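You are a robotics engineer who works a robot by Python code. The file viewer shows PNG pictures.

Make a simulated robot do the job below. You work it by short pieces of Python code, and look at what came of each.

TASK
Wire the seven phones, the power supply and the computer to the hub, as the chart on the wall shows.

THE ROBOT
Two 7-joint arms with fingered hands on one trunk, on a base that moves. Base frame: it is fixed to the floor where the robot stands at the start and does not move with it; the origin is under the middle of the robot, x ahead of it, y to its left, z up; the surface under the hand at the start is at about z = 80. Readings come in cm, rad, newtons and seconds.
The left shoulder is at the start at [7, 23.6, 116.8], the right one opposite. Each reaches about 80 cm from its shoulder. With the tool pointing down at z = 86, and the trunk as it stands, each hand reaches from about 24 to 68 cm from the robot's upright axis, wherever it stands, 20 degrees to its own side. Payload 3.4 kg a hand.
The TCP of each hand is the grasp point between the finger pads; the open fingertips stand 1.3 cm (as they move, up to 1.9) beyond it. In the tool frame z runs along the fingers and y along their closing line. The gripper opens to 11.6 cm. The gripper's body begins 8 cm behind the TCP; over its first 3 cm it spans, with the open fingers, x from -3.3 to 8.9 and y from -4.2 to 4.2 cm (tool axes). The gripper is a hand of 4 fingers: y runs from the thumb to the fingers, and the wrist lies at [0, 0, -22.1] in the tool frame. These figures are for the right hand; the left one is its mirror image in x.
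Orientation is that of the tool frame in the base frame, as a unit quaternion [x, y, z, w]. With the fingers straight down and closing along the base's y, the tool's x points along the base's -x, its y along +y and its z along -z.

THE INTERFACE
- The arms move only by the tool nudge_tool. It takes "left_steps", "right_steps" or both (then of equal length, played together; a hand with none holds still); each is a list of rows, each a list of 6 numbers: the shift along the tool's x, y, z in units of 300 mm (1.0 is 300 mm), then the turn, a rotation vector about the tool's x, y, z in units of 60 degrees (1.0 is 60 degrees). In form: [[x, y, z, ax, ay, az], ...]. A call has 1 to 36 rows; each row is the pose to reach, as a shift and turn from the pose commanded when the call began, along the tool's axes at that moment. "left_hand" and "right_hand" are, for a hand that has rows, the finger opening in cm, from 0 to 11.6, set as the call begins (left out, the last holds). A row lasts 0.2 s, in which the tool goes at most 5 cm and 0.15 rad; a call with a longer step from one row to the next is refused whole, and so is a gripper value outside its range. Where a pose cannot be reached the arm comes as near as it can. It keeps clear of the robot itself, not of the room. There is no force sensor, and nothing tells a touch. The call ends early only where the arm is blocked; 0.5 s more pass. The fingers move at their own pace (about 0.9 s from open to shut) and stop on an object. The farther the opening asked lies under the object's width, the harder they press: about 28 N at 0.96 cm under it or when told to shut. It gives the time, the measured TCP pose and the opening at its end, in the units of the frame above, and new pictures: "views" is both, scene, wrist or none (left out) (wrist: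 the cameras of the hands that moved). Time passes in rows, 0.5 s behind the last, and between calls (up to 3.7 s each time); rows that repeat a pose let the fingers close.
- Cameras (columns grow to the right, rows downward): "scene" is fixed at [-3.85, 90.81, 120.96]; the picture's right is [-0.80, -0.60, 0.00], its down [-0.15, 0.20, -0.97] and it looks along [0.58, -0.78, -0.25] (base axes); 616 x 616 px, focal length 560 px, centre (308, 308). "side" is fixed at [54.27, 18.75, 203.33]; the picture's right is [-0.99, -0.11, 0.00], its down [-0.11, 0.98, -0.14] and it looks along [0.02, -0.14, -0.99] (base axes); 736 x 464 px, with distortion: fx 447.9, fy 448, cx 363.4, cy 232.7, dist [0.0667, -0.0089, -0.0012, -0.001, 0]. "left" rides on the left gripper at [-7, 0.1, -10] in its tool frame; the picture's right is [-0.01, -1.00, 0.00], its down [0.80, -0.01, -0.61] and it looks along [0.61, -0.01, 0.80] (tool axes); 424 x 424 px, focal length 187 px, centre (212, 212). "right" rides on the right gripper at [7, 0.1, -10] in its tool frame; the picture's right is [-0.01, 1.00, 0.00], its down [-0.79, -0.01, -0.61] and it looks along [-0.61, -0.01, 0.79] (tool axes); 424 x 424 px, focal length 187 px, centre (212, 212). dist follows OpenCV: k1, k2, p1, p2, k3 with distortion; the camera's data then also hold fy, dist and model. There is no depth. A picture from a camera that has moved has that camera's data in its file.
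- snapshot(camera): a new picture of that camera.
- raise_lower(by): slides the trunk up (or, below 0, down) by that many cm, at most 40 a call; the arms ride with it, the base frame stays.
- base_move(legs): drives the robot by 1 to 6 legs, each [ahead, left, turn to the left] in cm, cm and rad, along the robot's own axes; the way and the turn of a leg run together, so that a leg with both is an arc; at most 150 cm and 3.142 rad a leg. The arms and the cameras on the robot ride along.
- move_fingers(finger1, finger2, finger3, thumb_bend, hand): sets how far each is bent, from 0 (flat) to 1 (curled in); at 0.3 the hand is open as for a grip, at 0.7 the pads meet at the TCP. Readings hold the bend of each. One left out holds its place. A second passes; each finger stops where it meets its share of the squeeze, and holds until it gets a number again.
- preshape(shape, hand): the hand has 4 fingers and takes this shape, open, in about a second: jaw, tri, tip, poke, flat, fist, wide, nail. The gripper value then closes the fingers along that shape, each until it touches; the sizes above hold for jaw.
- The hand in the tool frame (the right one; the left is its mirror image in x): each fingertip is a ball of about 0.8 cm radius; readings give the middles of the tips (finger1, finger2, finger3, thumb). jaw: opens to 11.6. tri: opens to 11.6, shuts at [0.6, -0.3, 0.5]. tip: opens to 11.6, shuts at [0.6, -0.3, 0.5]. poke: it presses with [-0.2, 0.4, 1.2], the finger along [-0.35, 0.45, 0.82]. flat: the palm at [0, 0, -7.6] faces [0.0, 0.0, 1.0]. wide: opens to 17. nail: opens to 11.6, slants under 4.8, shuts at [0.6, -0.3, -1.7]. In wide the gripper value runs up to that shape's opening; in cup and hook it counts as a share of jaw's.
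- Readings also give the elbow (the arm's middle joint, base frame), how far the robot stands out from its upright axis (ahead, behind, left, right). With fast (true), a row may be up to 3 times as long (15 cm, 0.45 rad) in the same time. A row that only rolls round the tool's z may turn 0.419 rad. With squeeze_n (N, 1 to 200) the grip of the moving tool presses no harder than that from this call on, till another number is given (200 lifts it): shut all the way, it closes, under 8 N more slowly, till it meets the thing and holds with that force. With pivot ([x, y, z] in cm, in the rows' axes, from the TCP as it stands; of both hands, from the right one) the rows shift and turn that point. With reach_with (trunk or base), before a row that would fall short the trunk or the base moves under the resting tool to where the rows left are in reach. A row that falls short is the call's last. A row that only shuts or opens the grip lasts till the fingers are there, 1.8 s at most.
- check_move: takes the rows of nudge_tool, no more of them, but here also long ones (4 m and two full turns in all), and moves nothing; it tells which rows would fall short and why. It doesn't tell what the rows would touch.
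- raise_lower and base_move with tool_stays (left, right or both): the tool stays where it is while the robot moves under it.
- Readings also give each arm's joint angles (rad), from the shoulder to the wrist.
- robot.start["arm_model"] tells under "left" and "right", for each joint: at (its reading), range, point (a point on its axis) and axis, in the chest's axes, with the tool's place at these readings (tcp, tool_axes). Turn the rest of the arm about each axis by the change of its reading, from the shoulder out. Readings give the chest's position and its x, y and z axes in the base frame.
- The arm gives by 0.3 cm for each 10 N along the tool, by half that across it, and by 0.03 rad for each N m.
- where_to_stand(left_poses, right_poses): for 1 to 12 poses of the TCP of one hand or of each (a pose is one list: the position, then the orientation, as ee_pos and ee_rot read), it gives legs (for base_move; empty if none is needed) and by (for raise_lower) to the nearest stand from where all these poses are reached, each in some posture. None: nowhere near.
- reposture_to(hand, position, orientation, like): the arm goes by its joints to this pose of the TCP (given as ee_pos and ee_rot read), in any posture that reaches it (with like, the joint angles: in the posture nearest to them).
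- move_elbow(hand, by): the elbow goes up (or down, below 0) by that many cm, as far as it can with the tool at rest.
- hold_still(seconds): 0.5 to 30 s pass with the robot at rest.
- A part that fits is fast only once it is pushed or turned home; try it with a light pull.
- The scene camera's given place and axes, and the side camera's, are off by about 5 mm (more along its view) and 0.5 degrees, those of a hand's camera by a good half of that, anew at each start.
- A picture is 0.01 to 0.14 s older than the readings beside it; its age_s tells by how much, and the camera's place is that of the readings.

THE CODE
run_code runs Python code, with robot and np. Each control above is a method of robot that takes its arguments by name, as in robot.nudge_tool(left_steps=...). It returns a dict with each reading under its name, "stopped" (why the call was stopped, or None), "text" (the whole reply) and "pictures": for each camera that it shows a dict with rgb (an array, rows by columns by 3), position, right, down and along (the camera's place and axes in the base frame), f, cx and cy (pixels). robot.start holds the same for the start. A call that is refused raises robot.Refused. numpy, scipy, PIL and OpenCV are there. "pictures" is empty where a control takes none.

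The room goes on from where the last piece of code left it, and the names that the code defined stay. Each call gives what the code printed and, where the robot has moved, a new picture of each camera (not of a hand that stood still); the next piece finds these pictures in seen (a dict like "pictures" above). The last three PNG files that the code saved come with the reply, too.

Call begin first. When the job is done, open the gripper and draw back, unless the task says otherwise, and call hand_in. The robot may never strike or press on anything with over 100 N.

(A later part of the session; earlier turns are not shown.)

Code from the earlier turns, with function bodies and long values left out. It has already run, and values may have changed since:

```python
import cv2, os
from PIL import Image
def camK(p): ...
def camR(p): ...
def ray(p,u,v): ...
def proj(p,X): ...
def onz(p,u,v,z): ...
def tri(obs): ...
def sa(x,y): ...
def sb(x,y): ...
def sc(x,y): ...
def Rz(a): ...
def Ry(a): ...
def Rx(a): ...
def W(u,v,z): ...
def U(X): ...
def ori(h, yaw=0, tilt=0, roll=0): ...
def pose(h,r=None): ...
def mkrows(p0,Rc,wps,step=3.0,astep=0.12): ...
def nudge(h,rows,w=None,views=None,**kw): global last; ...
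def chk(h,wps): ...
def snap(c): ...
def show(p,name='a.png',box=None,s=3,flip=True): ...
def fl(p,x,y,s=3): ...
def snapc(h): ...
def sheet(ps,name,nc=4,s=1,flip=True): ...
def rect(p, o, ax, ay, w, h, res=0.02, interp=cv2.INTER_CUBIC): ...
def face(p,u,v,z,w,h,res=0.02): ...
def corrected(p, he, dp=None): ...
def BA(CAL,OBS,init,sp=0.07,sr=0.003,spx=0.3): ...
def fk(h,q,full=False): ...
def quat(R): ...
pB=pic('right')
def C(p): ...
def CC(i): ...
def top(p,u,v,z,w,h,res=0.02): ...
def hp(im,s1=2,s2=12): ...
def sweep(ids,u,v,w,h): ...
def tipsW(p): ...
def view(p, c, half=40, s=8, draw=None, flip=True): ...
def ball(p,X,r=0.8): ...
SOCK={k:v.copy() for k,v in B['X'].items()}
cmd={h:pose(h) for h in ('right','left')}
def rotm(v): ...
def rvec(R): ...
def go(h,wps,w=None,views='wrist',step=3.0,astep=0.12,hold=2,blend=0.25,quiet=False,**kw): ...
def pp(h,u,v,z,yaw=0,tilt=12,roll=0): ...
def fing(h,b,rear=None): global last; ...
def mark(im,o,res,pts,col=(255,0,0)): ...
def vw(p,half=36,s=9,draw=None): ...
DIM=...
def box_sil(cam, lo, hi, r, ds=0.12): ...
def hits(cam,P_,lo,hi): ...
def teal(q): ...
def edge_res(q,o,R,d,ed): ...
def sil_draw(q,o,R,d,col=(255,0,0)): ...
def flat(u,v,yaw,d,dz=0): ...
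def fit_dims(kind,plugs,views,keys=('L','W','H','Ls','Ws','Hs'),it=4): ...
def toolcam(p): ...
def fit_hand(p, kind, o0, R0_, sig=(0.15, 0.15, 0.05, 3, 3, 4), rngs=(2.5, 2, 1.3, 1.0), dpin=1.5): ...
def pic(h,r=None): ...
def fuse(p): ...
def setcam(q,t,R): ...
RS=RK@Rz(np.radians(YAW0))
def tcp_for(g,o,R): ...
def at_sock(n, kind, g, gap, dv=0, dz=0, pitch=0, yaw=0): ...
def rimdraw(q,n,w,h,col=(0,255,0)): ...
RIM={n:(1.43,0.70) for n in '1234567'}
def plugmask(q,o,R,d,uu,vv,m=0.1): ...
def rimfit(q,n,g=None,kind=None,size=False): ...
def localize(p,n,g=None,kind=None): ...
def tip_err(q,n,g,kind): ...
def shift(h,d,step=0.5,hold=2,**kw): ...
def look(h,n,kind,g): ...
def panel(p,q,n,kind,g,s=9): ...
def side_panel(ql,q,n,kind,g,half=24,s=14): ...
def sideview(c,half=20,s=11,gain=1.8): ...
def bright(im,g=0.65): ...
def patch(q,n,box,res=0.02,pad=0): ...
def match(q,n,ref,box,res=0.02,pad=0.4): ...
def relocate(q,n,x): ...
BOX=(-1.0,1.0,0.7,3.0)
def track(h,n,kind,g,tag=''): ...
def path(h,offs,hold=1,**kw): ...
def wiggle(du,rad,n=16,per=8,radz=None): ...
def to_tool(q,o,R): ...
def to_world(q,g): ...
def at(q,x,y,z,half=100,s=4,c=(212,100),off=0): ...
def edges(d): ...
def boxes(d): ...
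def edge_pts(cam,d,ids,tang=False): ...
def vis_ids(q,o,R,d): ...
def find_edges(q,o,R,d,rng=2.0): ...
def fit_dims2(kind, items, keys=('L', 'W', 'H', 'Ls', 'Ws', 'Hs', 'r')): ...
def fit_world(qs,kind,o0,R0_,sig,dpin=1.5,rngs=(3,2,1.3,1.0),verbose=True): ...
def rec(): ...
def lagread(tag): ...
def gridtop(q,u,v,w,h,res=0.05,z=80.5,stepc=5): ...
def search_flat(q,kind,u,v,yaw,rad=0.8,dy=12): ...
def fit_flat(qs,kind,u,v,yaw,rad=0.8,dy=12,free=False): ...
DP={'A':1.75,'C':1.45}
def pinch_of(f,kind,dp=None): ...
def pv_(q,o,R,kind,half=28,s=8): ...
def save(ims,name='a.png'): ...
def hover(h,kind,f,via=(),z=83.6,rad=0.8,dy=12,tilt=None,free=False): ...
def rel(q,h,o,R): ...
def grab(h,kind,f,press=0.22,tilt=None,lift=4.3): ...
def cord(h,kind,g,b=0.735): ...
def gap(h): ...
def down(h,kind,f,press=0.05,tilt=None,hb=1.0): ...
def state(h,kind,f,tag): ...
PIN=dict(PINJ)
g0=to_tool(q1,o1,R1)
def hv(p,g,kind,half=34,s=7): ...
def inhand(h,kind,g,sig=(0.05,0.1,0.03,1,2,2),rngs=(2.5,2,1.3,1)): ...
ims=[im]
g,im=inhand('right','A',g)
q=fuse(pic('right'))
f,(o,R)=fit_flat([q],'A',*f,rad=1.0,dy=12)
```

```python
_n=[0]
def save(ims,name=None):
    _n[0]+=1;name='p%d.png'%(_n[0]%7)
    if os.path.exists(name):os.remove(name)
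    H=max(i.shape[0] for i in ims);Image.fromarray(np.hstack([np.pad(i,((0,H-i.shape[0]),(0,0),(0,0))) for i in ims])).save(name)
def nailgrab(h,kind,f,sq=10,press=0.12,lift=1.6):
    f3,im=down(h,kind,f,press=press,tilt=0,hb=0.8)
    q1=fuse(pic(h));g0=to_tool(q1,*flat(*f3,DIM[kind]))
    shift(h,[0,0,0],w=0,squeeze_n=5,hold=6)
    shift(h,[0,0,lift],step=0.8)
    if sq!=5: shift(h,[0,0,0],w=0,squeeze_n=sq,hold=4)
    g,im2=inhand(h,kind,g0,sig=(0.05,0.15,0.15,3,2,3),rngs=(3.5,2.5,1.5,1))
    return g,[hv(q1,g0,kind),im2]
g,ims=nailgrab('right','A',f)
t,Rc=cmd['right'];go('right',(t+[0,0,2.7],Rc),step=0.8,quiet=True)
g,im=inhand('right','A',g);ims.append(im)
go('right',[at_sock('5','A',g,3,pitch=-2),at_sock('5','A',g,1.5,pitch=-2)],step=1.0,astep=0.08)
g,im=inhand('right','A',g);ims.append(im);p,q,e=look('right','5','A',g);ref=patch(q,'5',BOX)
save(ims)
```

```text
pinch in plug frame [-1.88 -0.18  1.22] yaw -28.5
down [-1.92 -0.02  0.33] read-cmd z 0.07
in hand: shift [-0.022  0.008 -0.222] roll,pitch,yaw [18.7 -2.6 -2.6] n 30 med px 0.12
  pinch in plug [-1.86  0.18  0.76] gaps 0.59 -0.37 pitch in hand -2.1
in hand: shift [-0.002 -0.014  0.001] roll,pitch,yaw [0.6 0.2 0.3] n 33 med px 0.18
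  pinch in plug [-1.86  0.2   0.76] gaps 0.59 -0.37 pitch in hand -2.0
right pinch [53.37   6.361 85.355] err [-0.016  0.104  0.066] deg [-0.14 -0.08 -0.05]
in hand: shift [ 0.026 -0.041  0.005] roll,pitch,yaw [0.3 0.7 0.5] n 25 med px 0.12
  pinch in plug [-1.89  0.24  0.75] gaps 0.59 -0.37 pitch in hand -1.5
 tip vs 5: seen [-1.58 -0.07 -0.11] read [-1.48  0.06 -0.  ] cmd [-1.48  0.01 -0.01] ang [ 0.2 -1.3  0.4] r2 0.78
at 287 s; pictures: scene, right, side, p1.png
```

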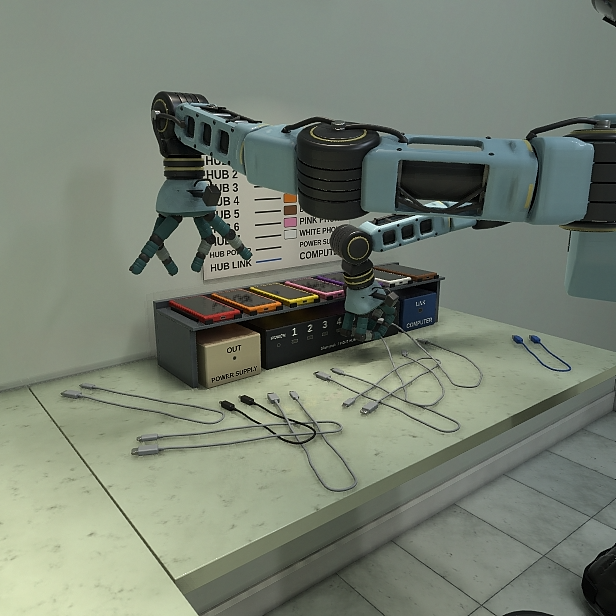

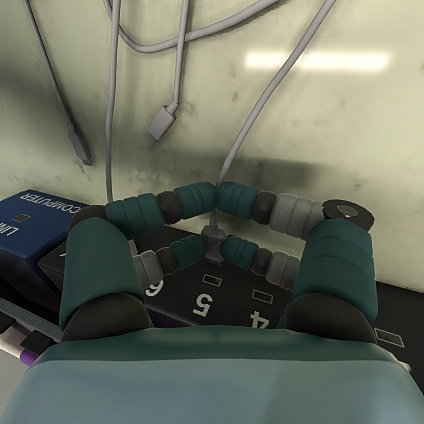

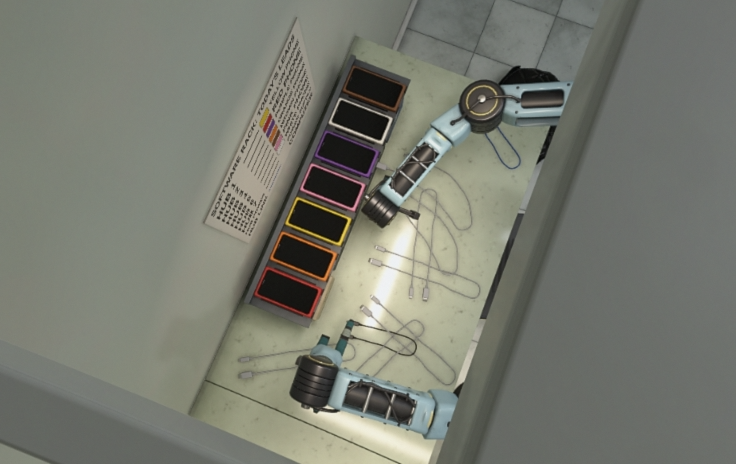

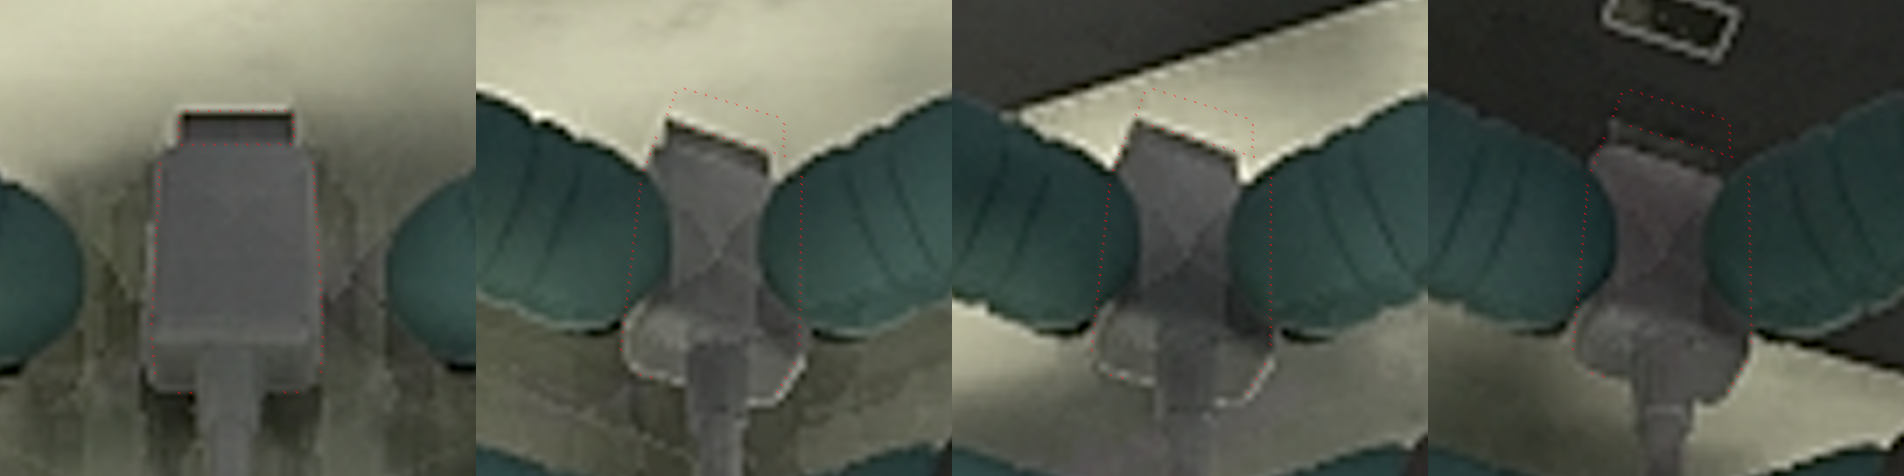

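```python
go('right',[pp('right',51.5,7,85.5,-10,0),pp('right',49.5,8.5,83,-15,0),pp('right',49.5,8.5,81.45,-15,0)],step=0.8,astep=0.08)
shift('right',[0,0,0],w=2.6,hold=7);shift('right',[0,0,2.0],step=0.8)
q=fuse(pic('right'));f,(o,R)=fit_flat([q],'A',51.3,8.0,-15,rad=1.0,dy=15);print(f)
save([pv_(q,o,R,'A',40,6)])
```

```text
right pinch [49.437  8.603 81.525] err [-0.067  0.103  0.08 ] deg [0.11 0.12 0.11]
[51.224  8.086 -8.713]
at 294 s; pictures: scene, right, side, p2.png
```

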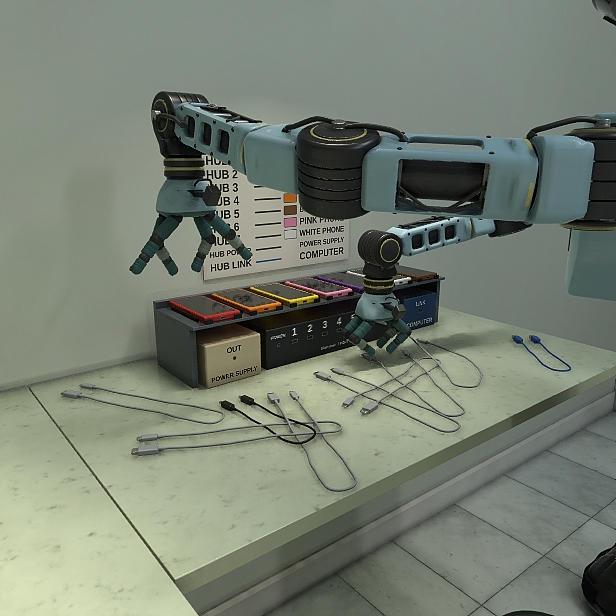

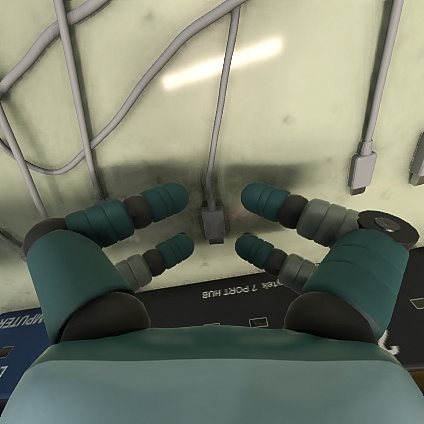

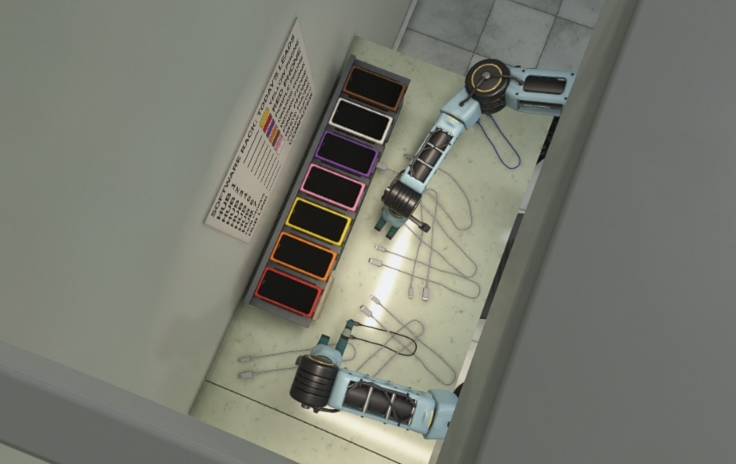

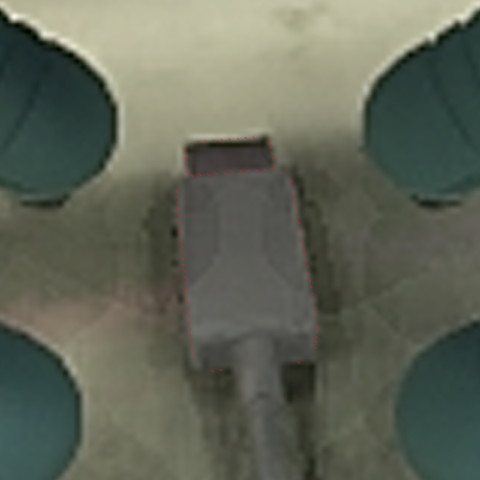

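```python
DP['A']=1.75
def nailgrab(h,kind,f,press=0.05,lift=1.6,w=0):
    f3,im=down(h,kind,f,press=press,tilt=0,hb=0.8)
    q1=fuse(pic(h));g0=to_tool(q1,*flat(*f3,DIM[kind]))
    shift(h,[0,0,0],w=w,squeeze_n=5,hold=6);p2=pic(h);print('shut',p2['tips'][1:3,1:].ravel(),p2['tips'][[0,3],1:].ravel())
    shift(h,[0,0,lift],step=0.8)
    g,im2=inhand(h,kind,g0,sig=(0.05,0.15,0.15,3,2,3),rngs=(2.5,2,1.5,1))
    return g,[hv(q1,g0,kind),hv(p2,g0,kind),im2]
go('right',pp('right',*pinch_of(f,'A'),83,f[2],0),quiet=True)
g,ims=nailgrab('right','A',f)
t,Rc=cmd['right'];go('right',(t+[0,0,2.7],Rc),step=0.8,quiet=True)
g,im=inhand('right','A',g);ims.append(im)
save(ims)
```

```text
pinch in plug frame [-1.75 -0.16  1.31] yaw -9.0
down [-1.63 -0.05  0.21] read-cmd z -0.1
shut [ 1.47 -1.78 -1.42 -1.76] [ 0.82 -1.7  -0.52 -1.73]
in hand: shift [-0.015 -0.022  0.128] roll,pitch,yaw [ 1.   2.7 -2.2] n 58 med px 0.12
  pinch in plug [-1.63  0.    0.17] gaps 1.29 -0.26 pitch in hand 2.6
in hand: shift [0.027 0.001 0.02 ] roll,pitch,yaw [0.  0.2 0. ] n 58 med px 0.1
  pinch in plug [-1.66  0.    0.15] gaps 1.29 -0.26 pitch in hand 2.9
at 301 s; pictures: scene, right, side, p3.png
```

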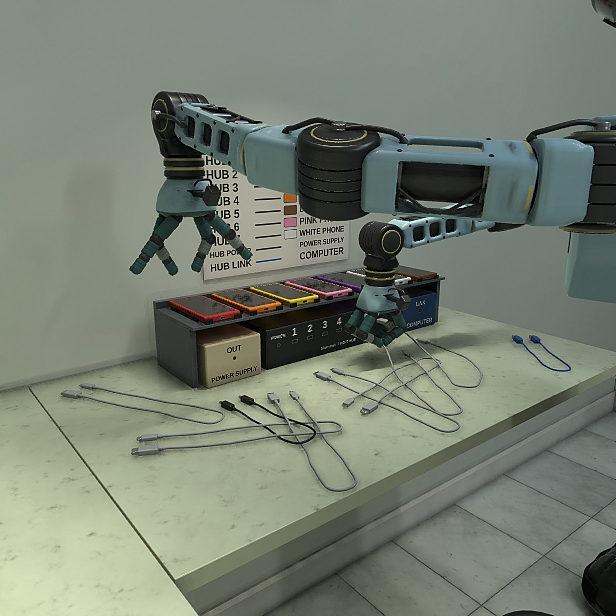

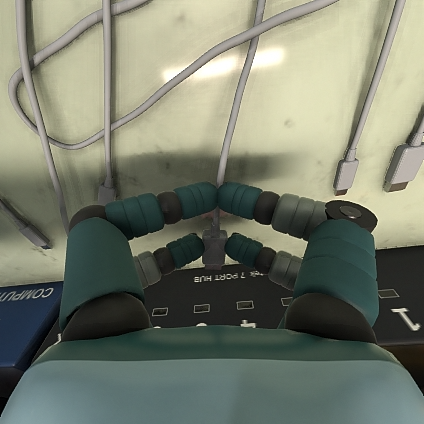

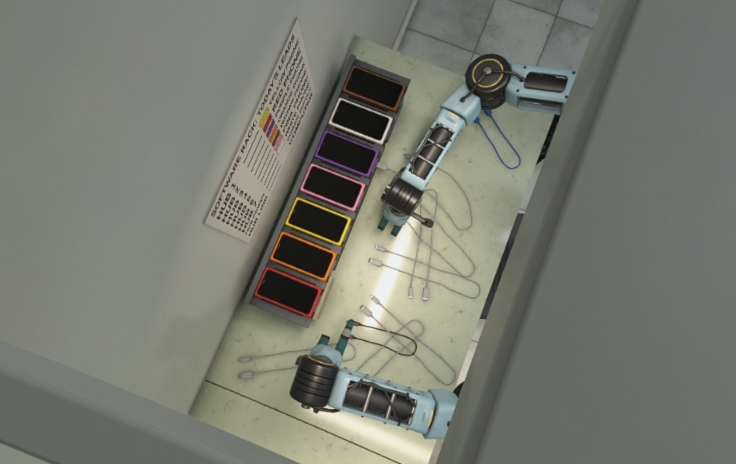

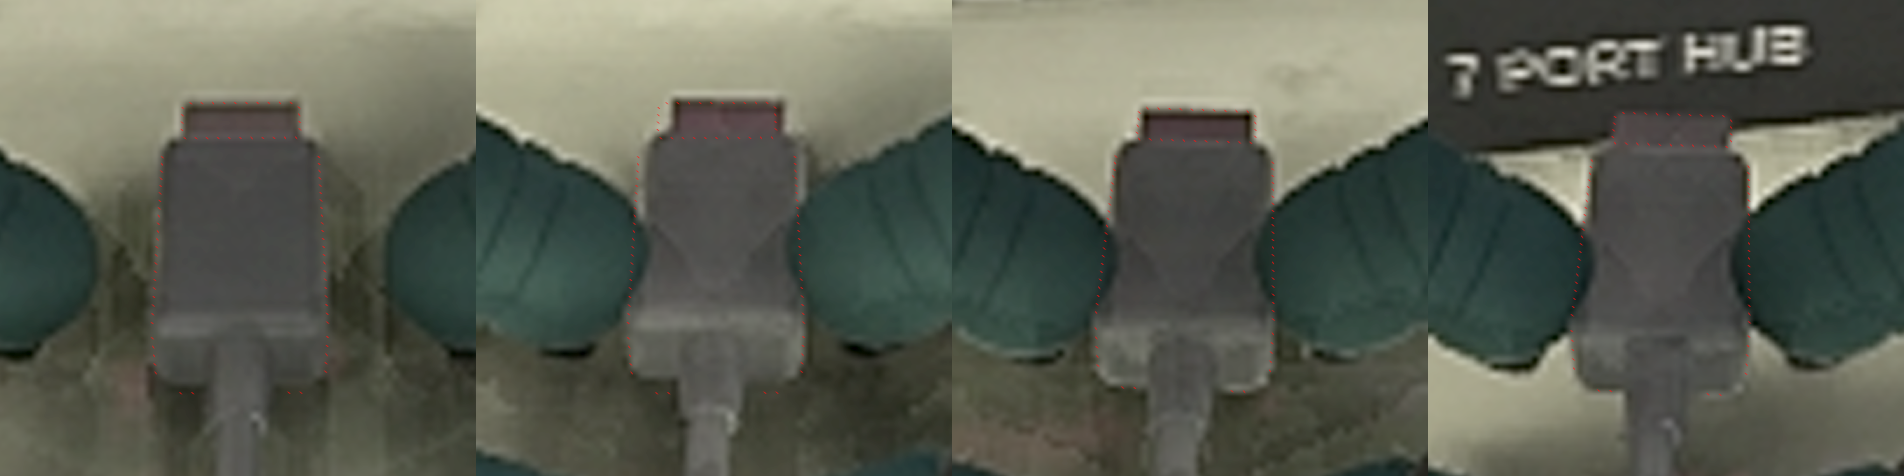

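```python
def track(h,n,kind,g,tag=''):
    p=pic(h);q0=fuse(p);x,sc_=match(q0,n,REF[n][0],REF[n][1]);q=relocate(q0,n,x)
    e,a=tip_err(q,n,g,kind);ec,_=tip_err({'tcp':cmd[h]},n,g,kind)
    print(tag,'tip seen',e.round(2),'cmd',ec.round(2),'lag',(ec-e).round(2),'m',round(sc_,2));return p,q,e
REF={}
def approach(h,n,kind,g,via=(),box=(-1.0,1.0,0.7,2.6),**kw):
    go(h,list(via)+[at_sock(n,kind,g,3,**kw),at_sock(n,kind,g,1.3,**kw)],step=1.2,astep=0.09)
    g,im=inhand(h,kind,g);p,q,e=look(h,n,kind,g);REF[n]=(patch(q,n,box),box)
    c=proj(q,W(*SOCK[n]))[0];im2=bright(view(q,c-[0,10],34,7,rimdraw(q,n,RIM[n][0]+.25,(RIM[n][1] or RIM[n][0])+.25)+sil_draw(toolcam(p),*g,DIM[kind])),.7)
    return g,e,im2
g,e,im=approach('right','5','A',g);ims=[im]
shift('right',[-0.35-e[0],-e[1],-e[2]+0.03]);p,q,e=track('right','5','A',g);ims.append(hv(p,g,'A'))
save(ims)
```

```text
right pinch [53.799  6.038 85.06 ] err [-0.04  -0.016  0.141] deg [0.04 0.07 0.02]
in hand: shift [-0.013  0.004  0.012] roll,pitch,yaw [-0.1  0.1  0.1] n 53 med px 0.18
  pinch in plug [-1.65 -0.    0.14] gaps 1.29 -0.26 pitch in hand 3.0
 tip vs 5: seen [-1.41 -0.1   0.03] read [-1.37 -0.04  0.11] cmd [-1.32  0.    0.04] ang [-0.1  0.2  0.1] r2 0.78
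 tip seen [-0.34  0.03  0.01] cmd [-0.26  0.11  0.04] lag [0.08 0.07 0.03] m 0.98
at 304 s; pictures: scene, right, side, p4.png
```

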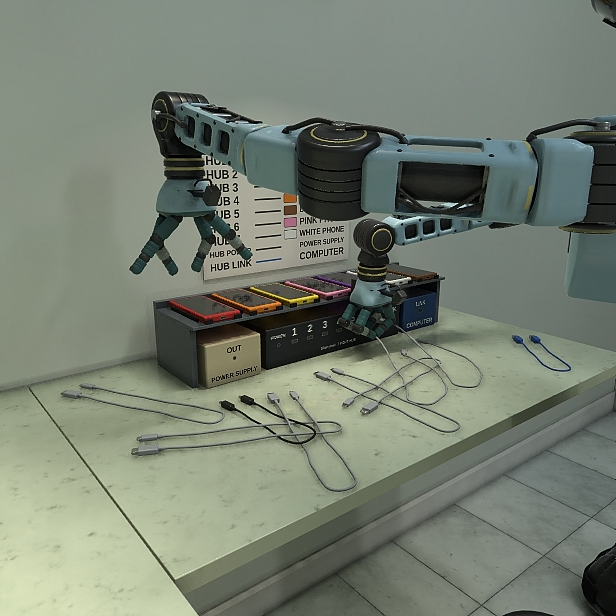

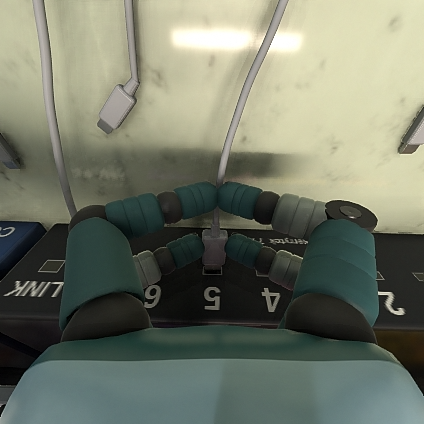

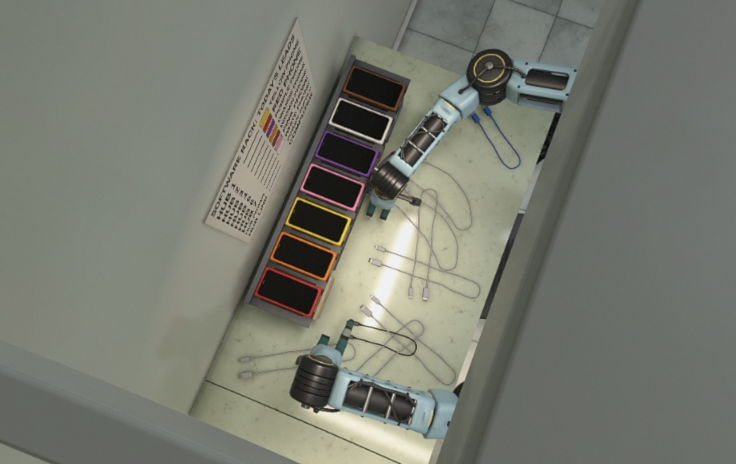

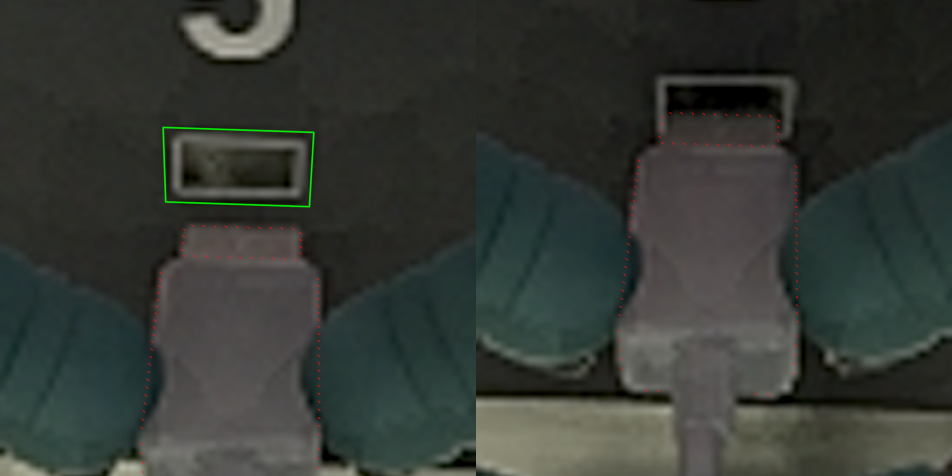

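```python
ims=[]
for k,du in enumerate((0.45,0.2,0.2)):
    shift('right',[du,-0.02 if k==0 else 0,0],step=0.25);p,q,e=track('right','5','A',g);ims.append(hv(p,g,'A'))
    g2=fit_hand(p,'A',*g,sig=(0.2,0.1,0.02,2,2,2),dpin=1.65)
save(ims)
```

```text
tip seen [0.02 0.11 0.04] cmd [0.19 0.09 0.04] lag [ 0.17 -0.02 -0.  ] m 0.98
in hand: shift [-0.045 -0.003  0.007] roll,pitch,yaw [ 0.7 -3.1 -0.2] n 54 med px 0.19
 tip seen [0.19 0.1  0.04] cmd [0.39 0.09 0.04] lag [ 0.2  -0.02  0.  ] m 0.97
in hand: shift [-0.251 -0.039  0.004] roll,pitch,yaw [-2.7 -7.2 -1.9] n 52 med px 0.1
 tip seen [0.33 0.07 0.02] cmd [0.59 0.09 0.04] lag [0.26 0.02 0.02] m 0.97
in hand: shift [-0.09  -0.013  0.01 ] roll,pitch,yaw [-1.3 -2.1 -0.6] n 52 med px 0.13
at 306 s; pictures: scene, right, side, p5.png
```

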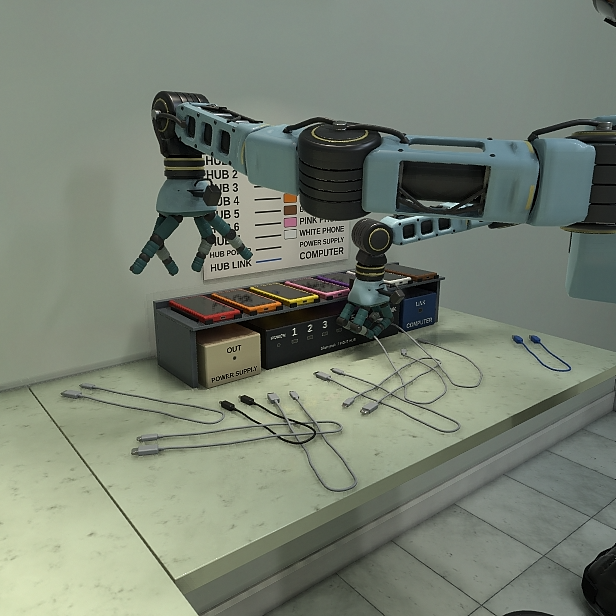

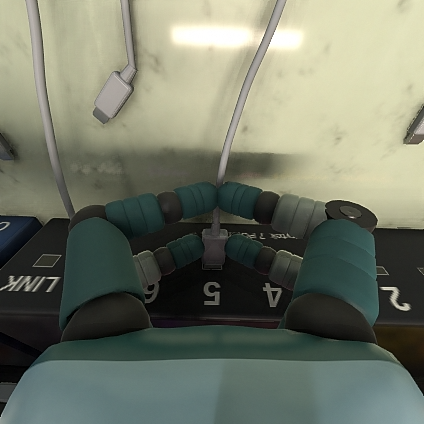

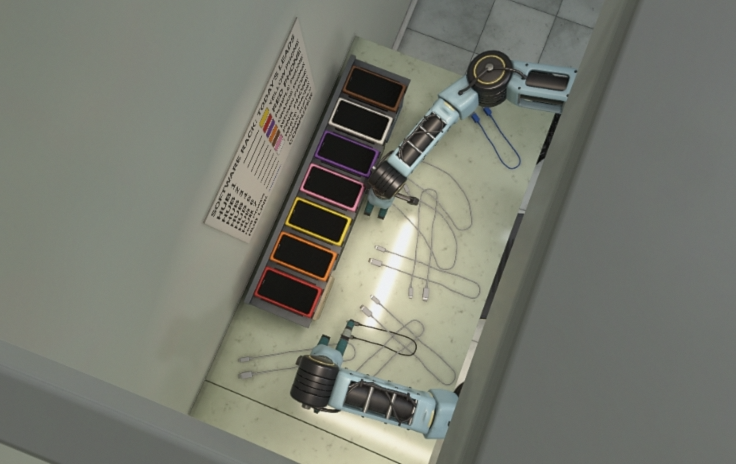

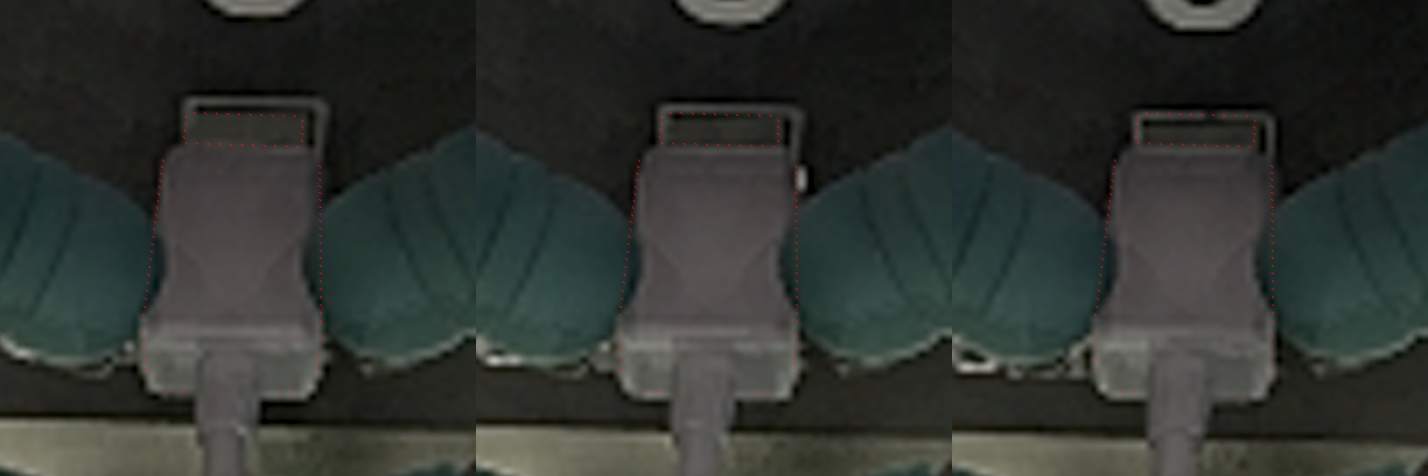

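```python
ims=[]
for k,du in enumerate((0.2,0.2)):
    shift('right',[du,-0.09 if k==0 else 0,0],step=0.25);p,q,e=track('right','5','A',g);ims.append(hv(p,g,'A'))
    g2=fit_hand(p,'A',*g,sig=(0.3,0.1,0.02,2,2,2),dpin=1.65);print(p['tips'][1:3].ravel())
save(ims)
```

```text
tip seen [0.44 0.08 0.02] cmd [ 0.79 -0.    0.04] lag [ 0.35 -0.08  0.02] m 0.98
in hand: shift [-0.14  -0.007  0.01 ] roll,pitch,yaw [ 0.1 -0.9 -0.6] n 46 med px 0.15
[-1.91  1.47 -1.78 -1.87 -1.42 -1.76]
 tip seen [0.53 0.1  0.04] cmd [ 0.99 -0.    0.04] lag [ 0.47 -0.1  -0.  ] m 0.97
in hand: shift [-0.203 -0.021  0.01 ] roll,pitch,yaw [-1.8  0.1 -1.2] n 47 med px 0.11
[-1.91  1.47 -1.78 -1.87 -1.42 -1.76]
at 307 s; pictures: scene, side, p6.png
```

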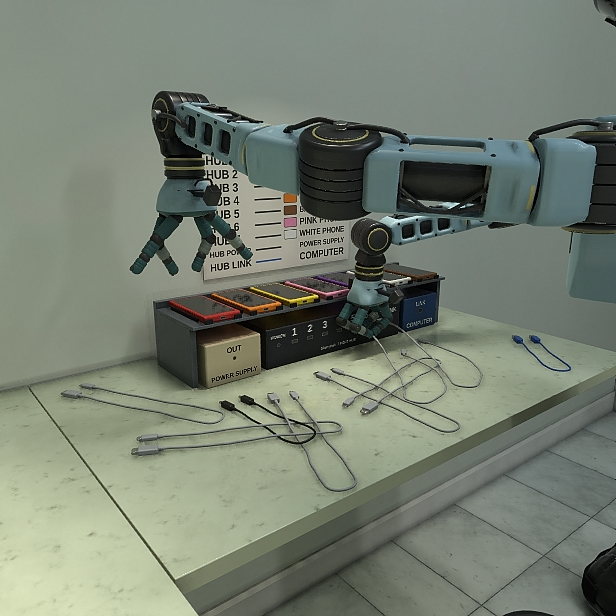

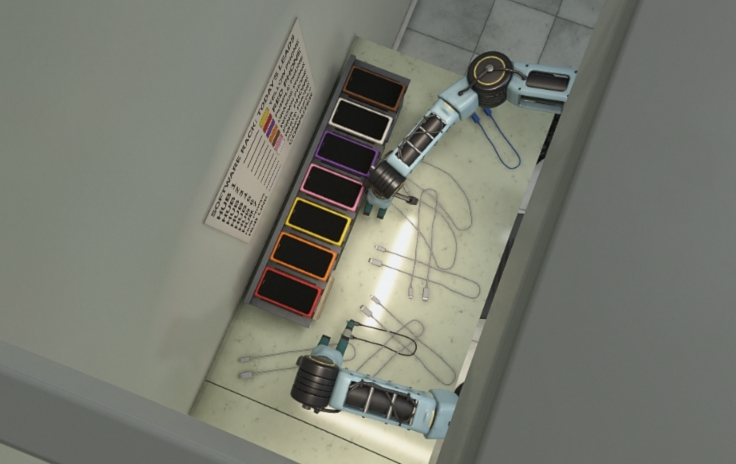

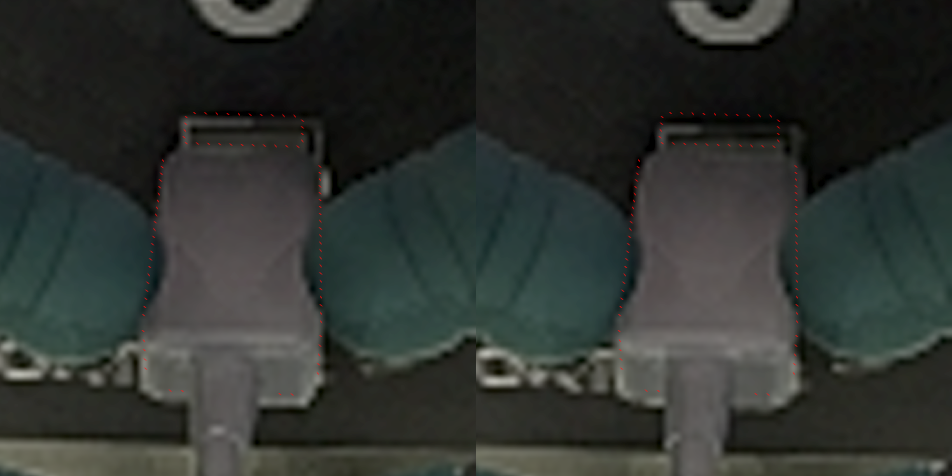

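```python
ims=[]
for k,du in enumerate((0.15,0.15)):
    shift('right',[du,-0.03,0],step=0.25);p,q,e=track('right','5','A',g);ims.append(hv(p,g,'A'))
    g2=fit_hand(p,'A',*g,sig=(0.3,0.1,0.02,2,2,2),dpin=1.65,rngs=(3.5,2.5,1.5,1));print(p['tips'][1:3].ravel())
    if tip_err({'tcp':cmd['right']},'5',g,'A')[0][0]-e[0]<0.3:break
save(ims)
```

```text
tip seen [0.89 0.05 0.06] cmd [ 1.14 -0.03  0.04] lag [ 0.25 -0.08 -0.02] m 0.96
in hand: shift [-0.244  0.004  0.008] roll,pitch,yaw [ 0.8 -4.  -1. ] n 37 med px 0.1
[-1.91  1.47 -1.78 -1.87 -1.42 -1.76]
at 308 s; pictures: scene, right, side, p0.png
```

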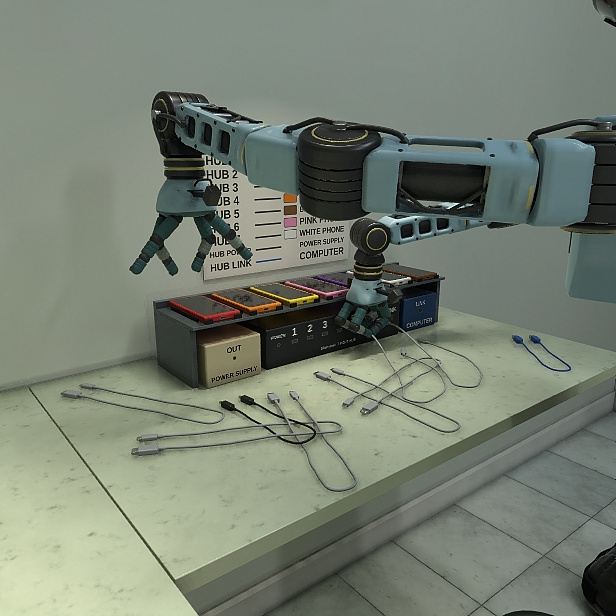

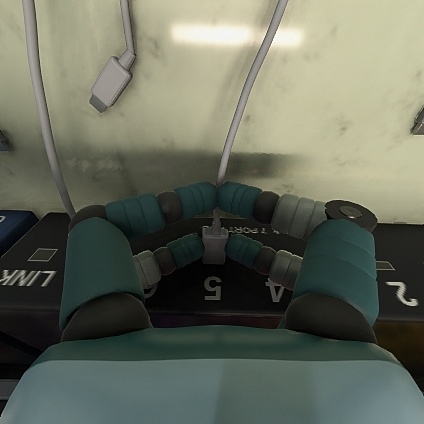

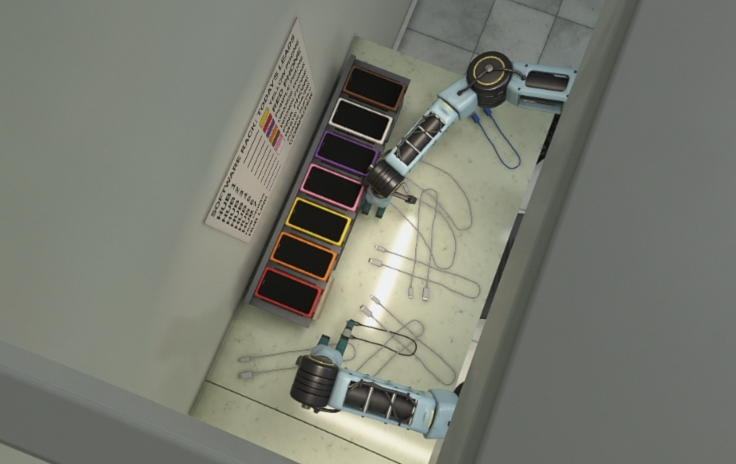

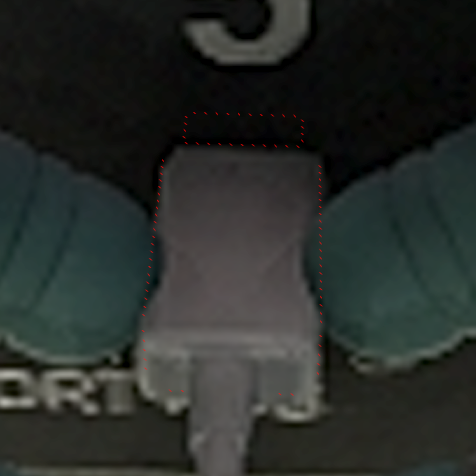

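```python
shift('right',[0.2,0,0],step=0.25);p,q,e=track('right','5','A',g,'push');ims=[hv(p,g,'A')]
shift('right',[-0.55,0,0],step=0.25);p,q,e=track('right','5','A',g,'pull');ims.append(hv(p,g,'A'))
shift('right',[0.15,0,0],step=0.25)
shift('right',[0,0,0],w=2.3,hold=6);p,qa,e=track('right','5','A',g,'open')
def seated(qs,n,kind):
    o,R=fit_world(qs,kind,W(*SOCK[n]),RS,(0.3,0.05,0.02,2,3,2),dpin=0,rngs=(3,2,1.3,1));print('body front from face',(RS.T@(o-W(*SOCK[n]))).round(2))
    return [bright(view(q_,proj(q_,o-R[:,0])[0],30,7,sil_draw(q_,o,R,DIM[kind])),.7) for q_ in qs]
shift('right',[-0.6,0,2.5],step=0.8);p,qb,e=track('right','5','A',g,'up')
save(ims+seated([qa,qb],'5','A'))
```

```text
push tip seen [ 1.   -0.01  0.05] cmd [ 1.34 -0.03  0.04] lag [ 0.34 -0.03 -0.01] m 0.95
pull tip seen [ 0.77 -0.06  0.08] cmd [ 0.79 -0.03  0.04] lag [ 0.02  0.03 -0.04] m 0.96
open tip seen [ 0.79 -0.07  0.08] cmd [ 0.94 -0.03  0.04] lag [ 0.15  0.04 -0.04] m 0.97
up tip seen [ 0.09 -0.02  2.56] cmd [ 0.34 -0.03  2.54] lag [ 0.25 -0.01 -0.02] m 0.97
fit: shift [-0.271 -0.022  0.17 ] roll,pitch,yaw [-1.  -0.5  0.3] n [68, 69] med px 0.2
body front from face [-0.27 -0.02  0.17]
at 315 s; pictures: scene, right, side, p1.png
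```

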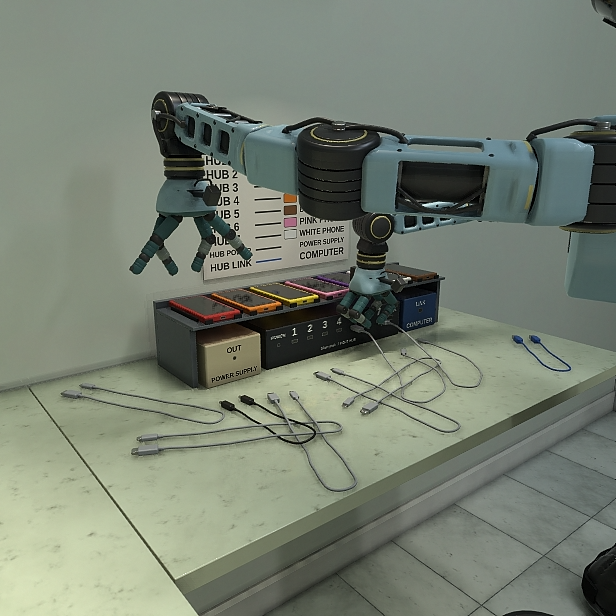

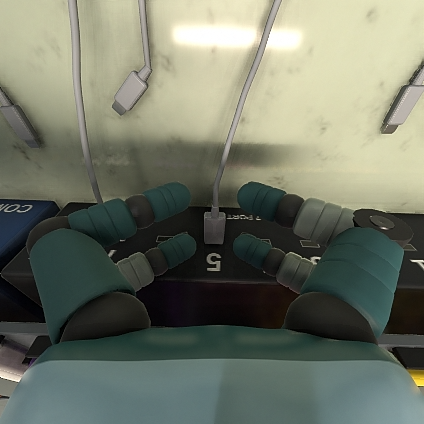

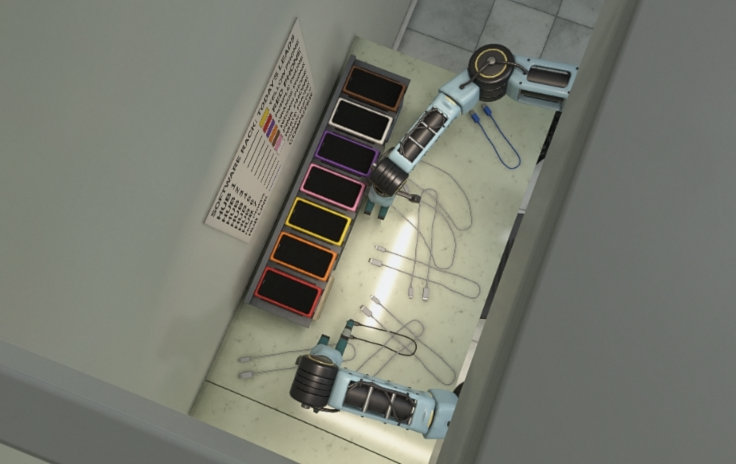

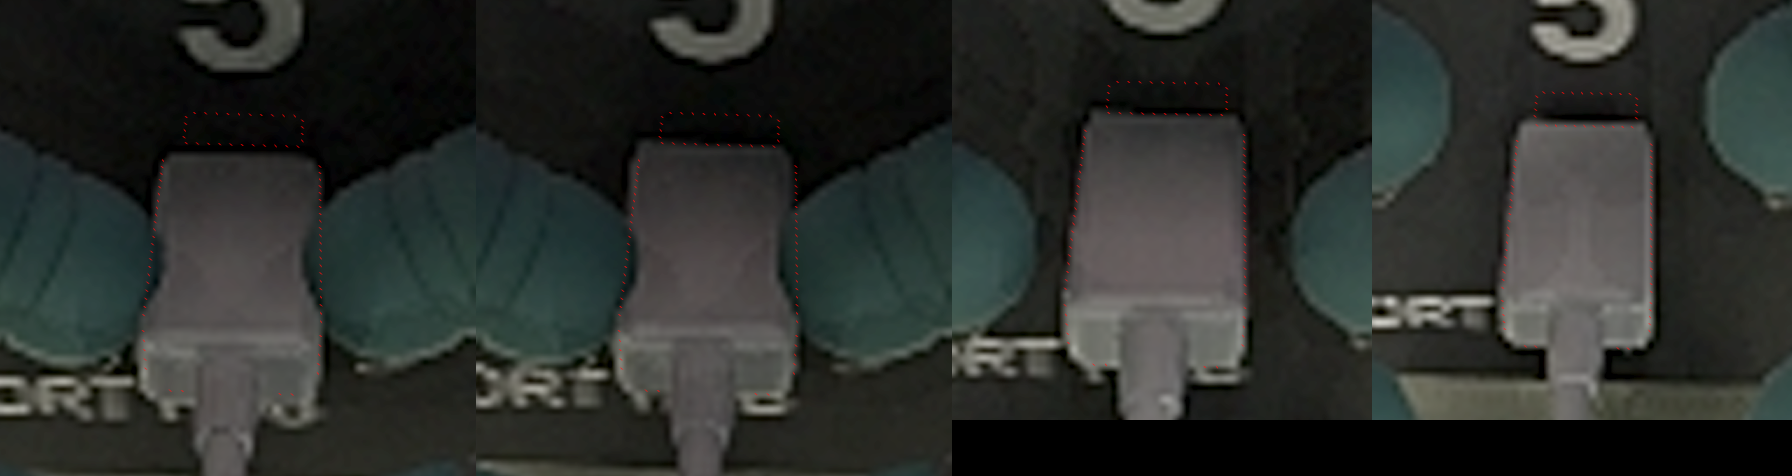

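```python
def overcheck(h,v,z=99,u=61,w=16):
    t,Rc=cmd[h];a=U(t+Rc@PIN[h])
    go(h,[pp(h,min(a[0],53),a[1],max(a[2],z),0,3),pp(h,u,v,z,0,0)],step=2.5);q=fuse(pic(h))
    im=top(q,55.5,v,85.25,w,7,0.015).copy();ny,nx=im.shape[:2]
    return q,bright(im,.7)
q,im=overcheck('right',2,z=98.5,u=62.5);print(U(q['position']));save([im])
```

```text
right pinch [62.256  1.972 98.696] err [-0.247 -0.027  0.2  ] deg [-0.02  0.11 -0.03]
[ 53.271   1.924 106.823]
at 317 s; pictures: scene, right, side, p2.png
```

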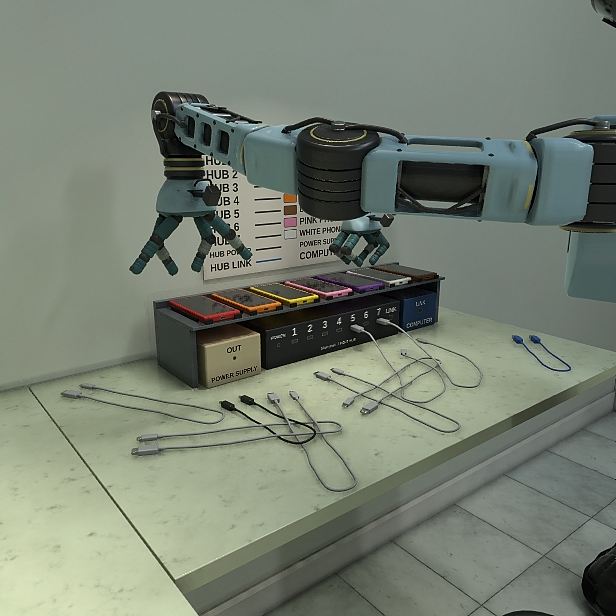

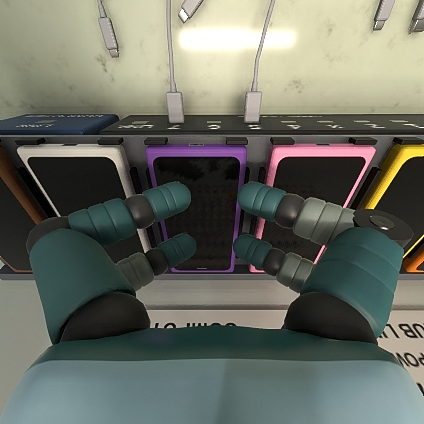

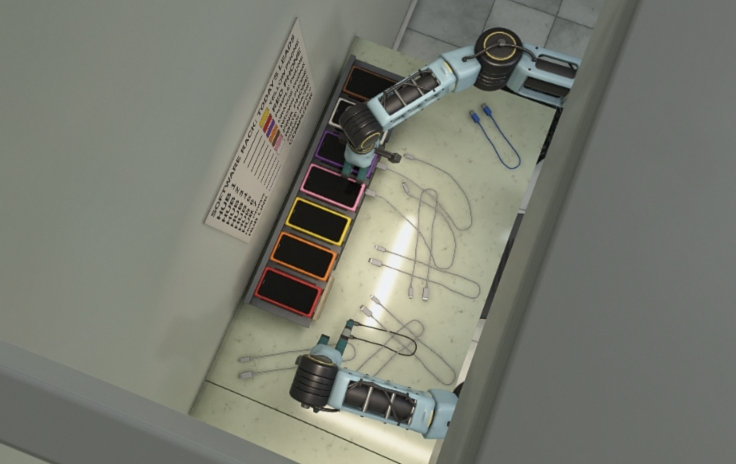

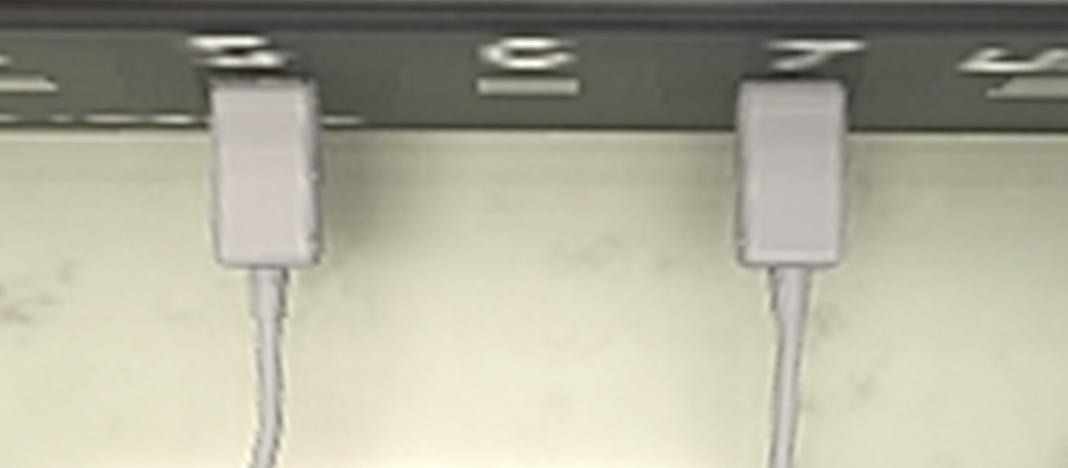

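```python
BV=[fuse(pB)]
go('right',[pp('right',50,-5,98.5,0,0),pp('right',42,-27,88,-30,0)],step=3);BV.append(fuse(pic('right')))
go('right',pp('right',40,-31,84.5,-65,15),step=2);BV.append(fuse(pic('right')))
go('right',pp('right',41,-25,84.5,5,20),step=2);BV.append(fuse(pic('right')))
save([gridtop(q_,36,-29,11,11,0.025,81.3,1) for q_ in BV])
```

```text
right pinch [ 42.235 -27.017  87.84 ] err [ 0.243 -0.023 -0.17 ] deg [-0.04 -0.34  0.17]
right pinch [ 39.999 -30.915  84.525] err [0.005 0.088 0.025] deg [ 0.03 -0.09 -0.14]
right pinch [ 41.162 -25.007  84.344] err [ 0.173 -0.012 -0.161] deg [-0.08 -0.27  0.09]
at 326 s; pictures: scene, right, side, p3.png
```

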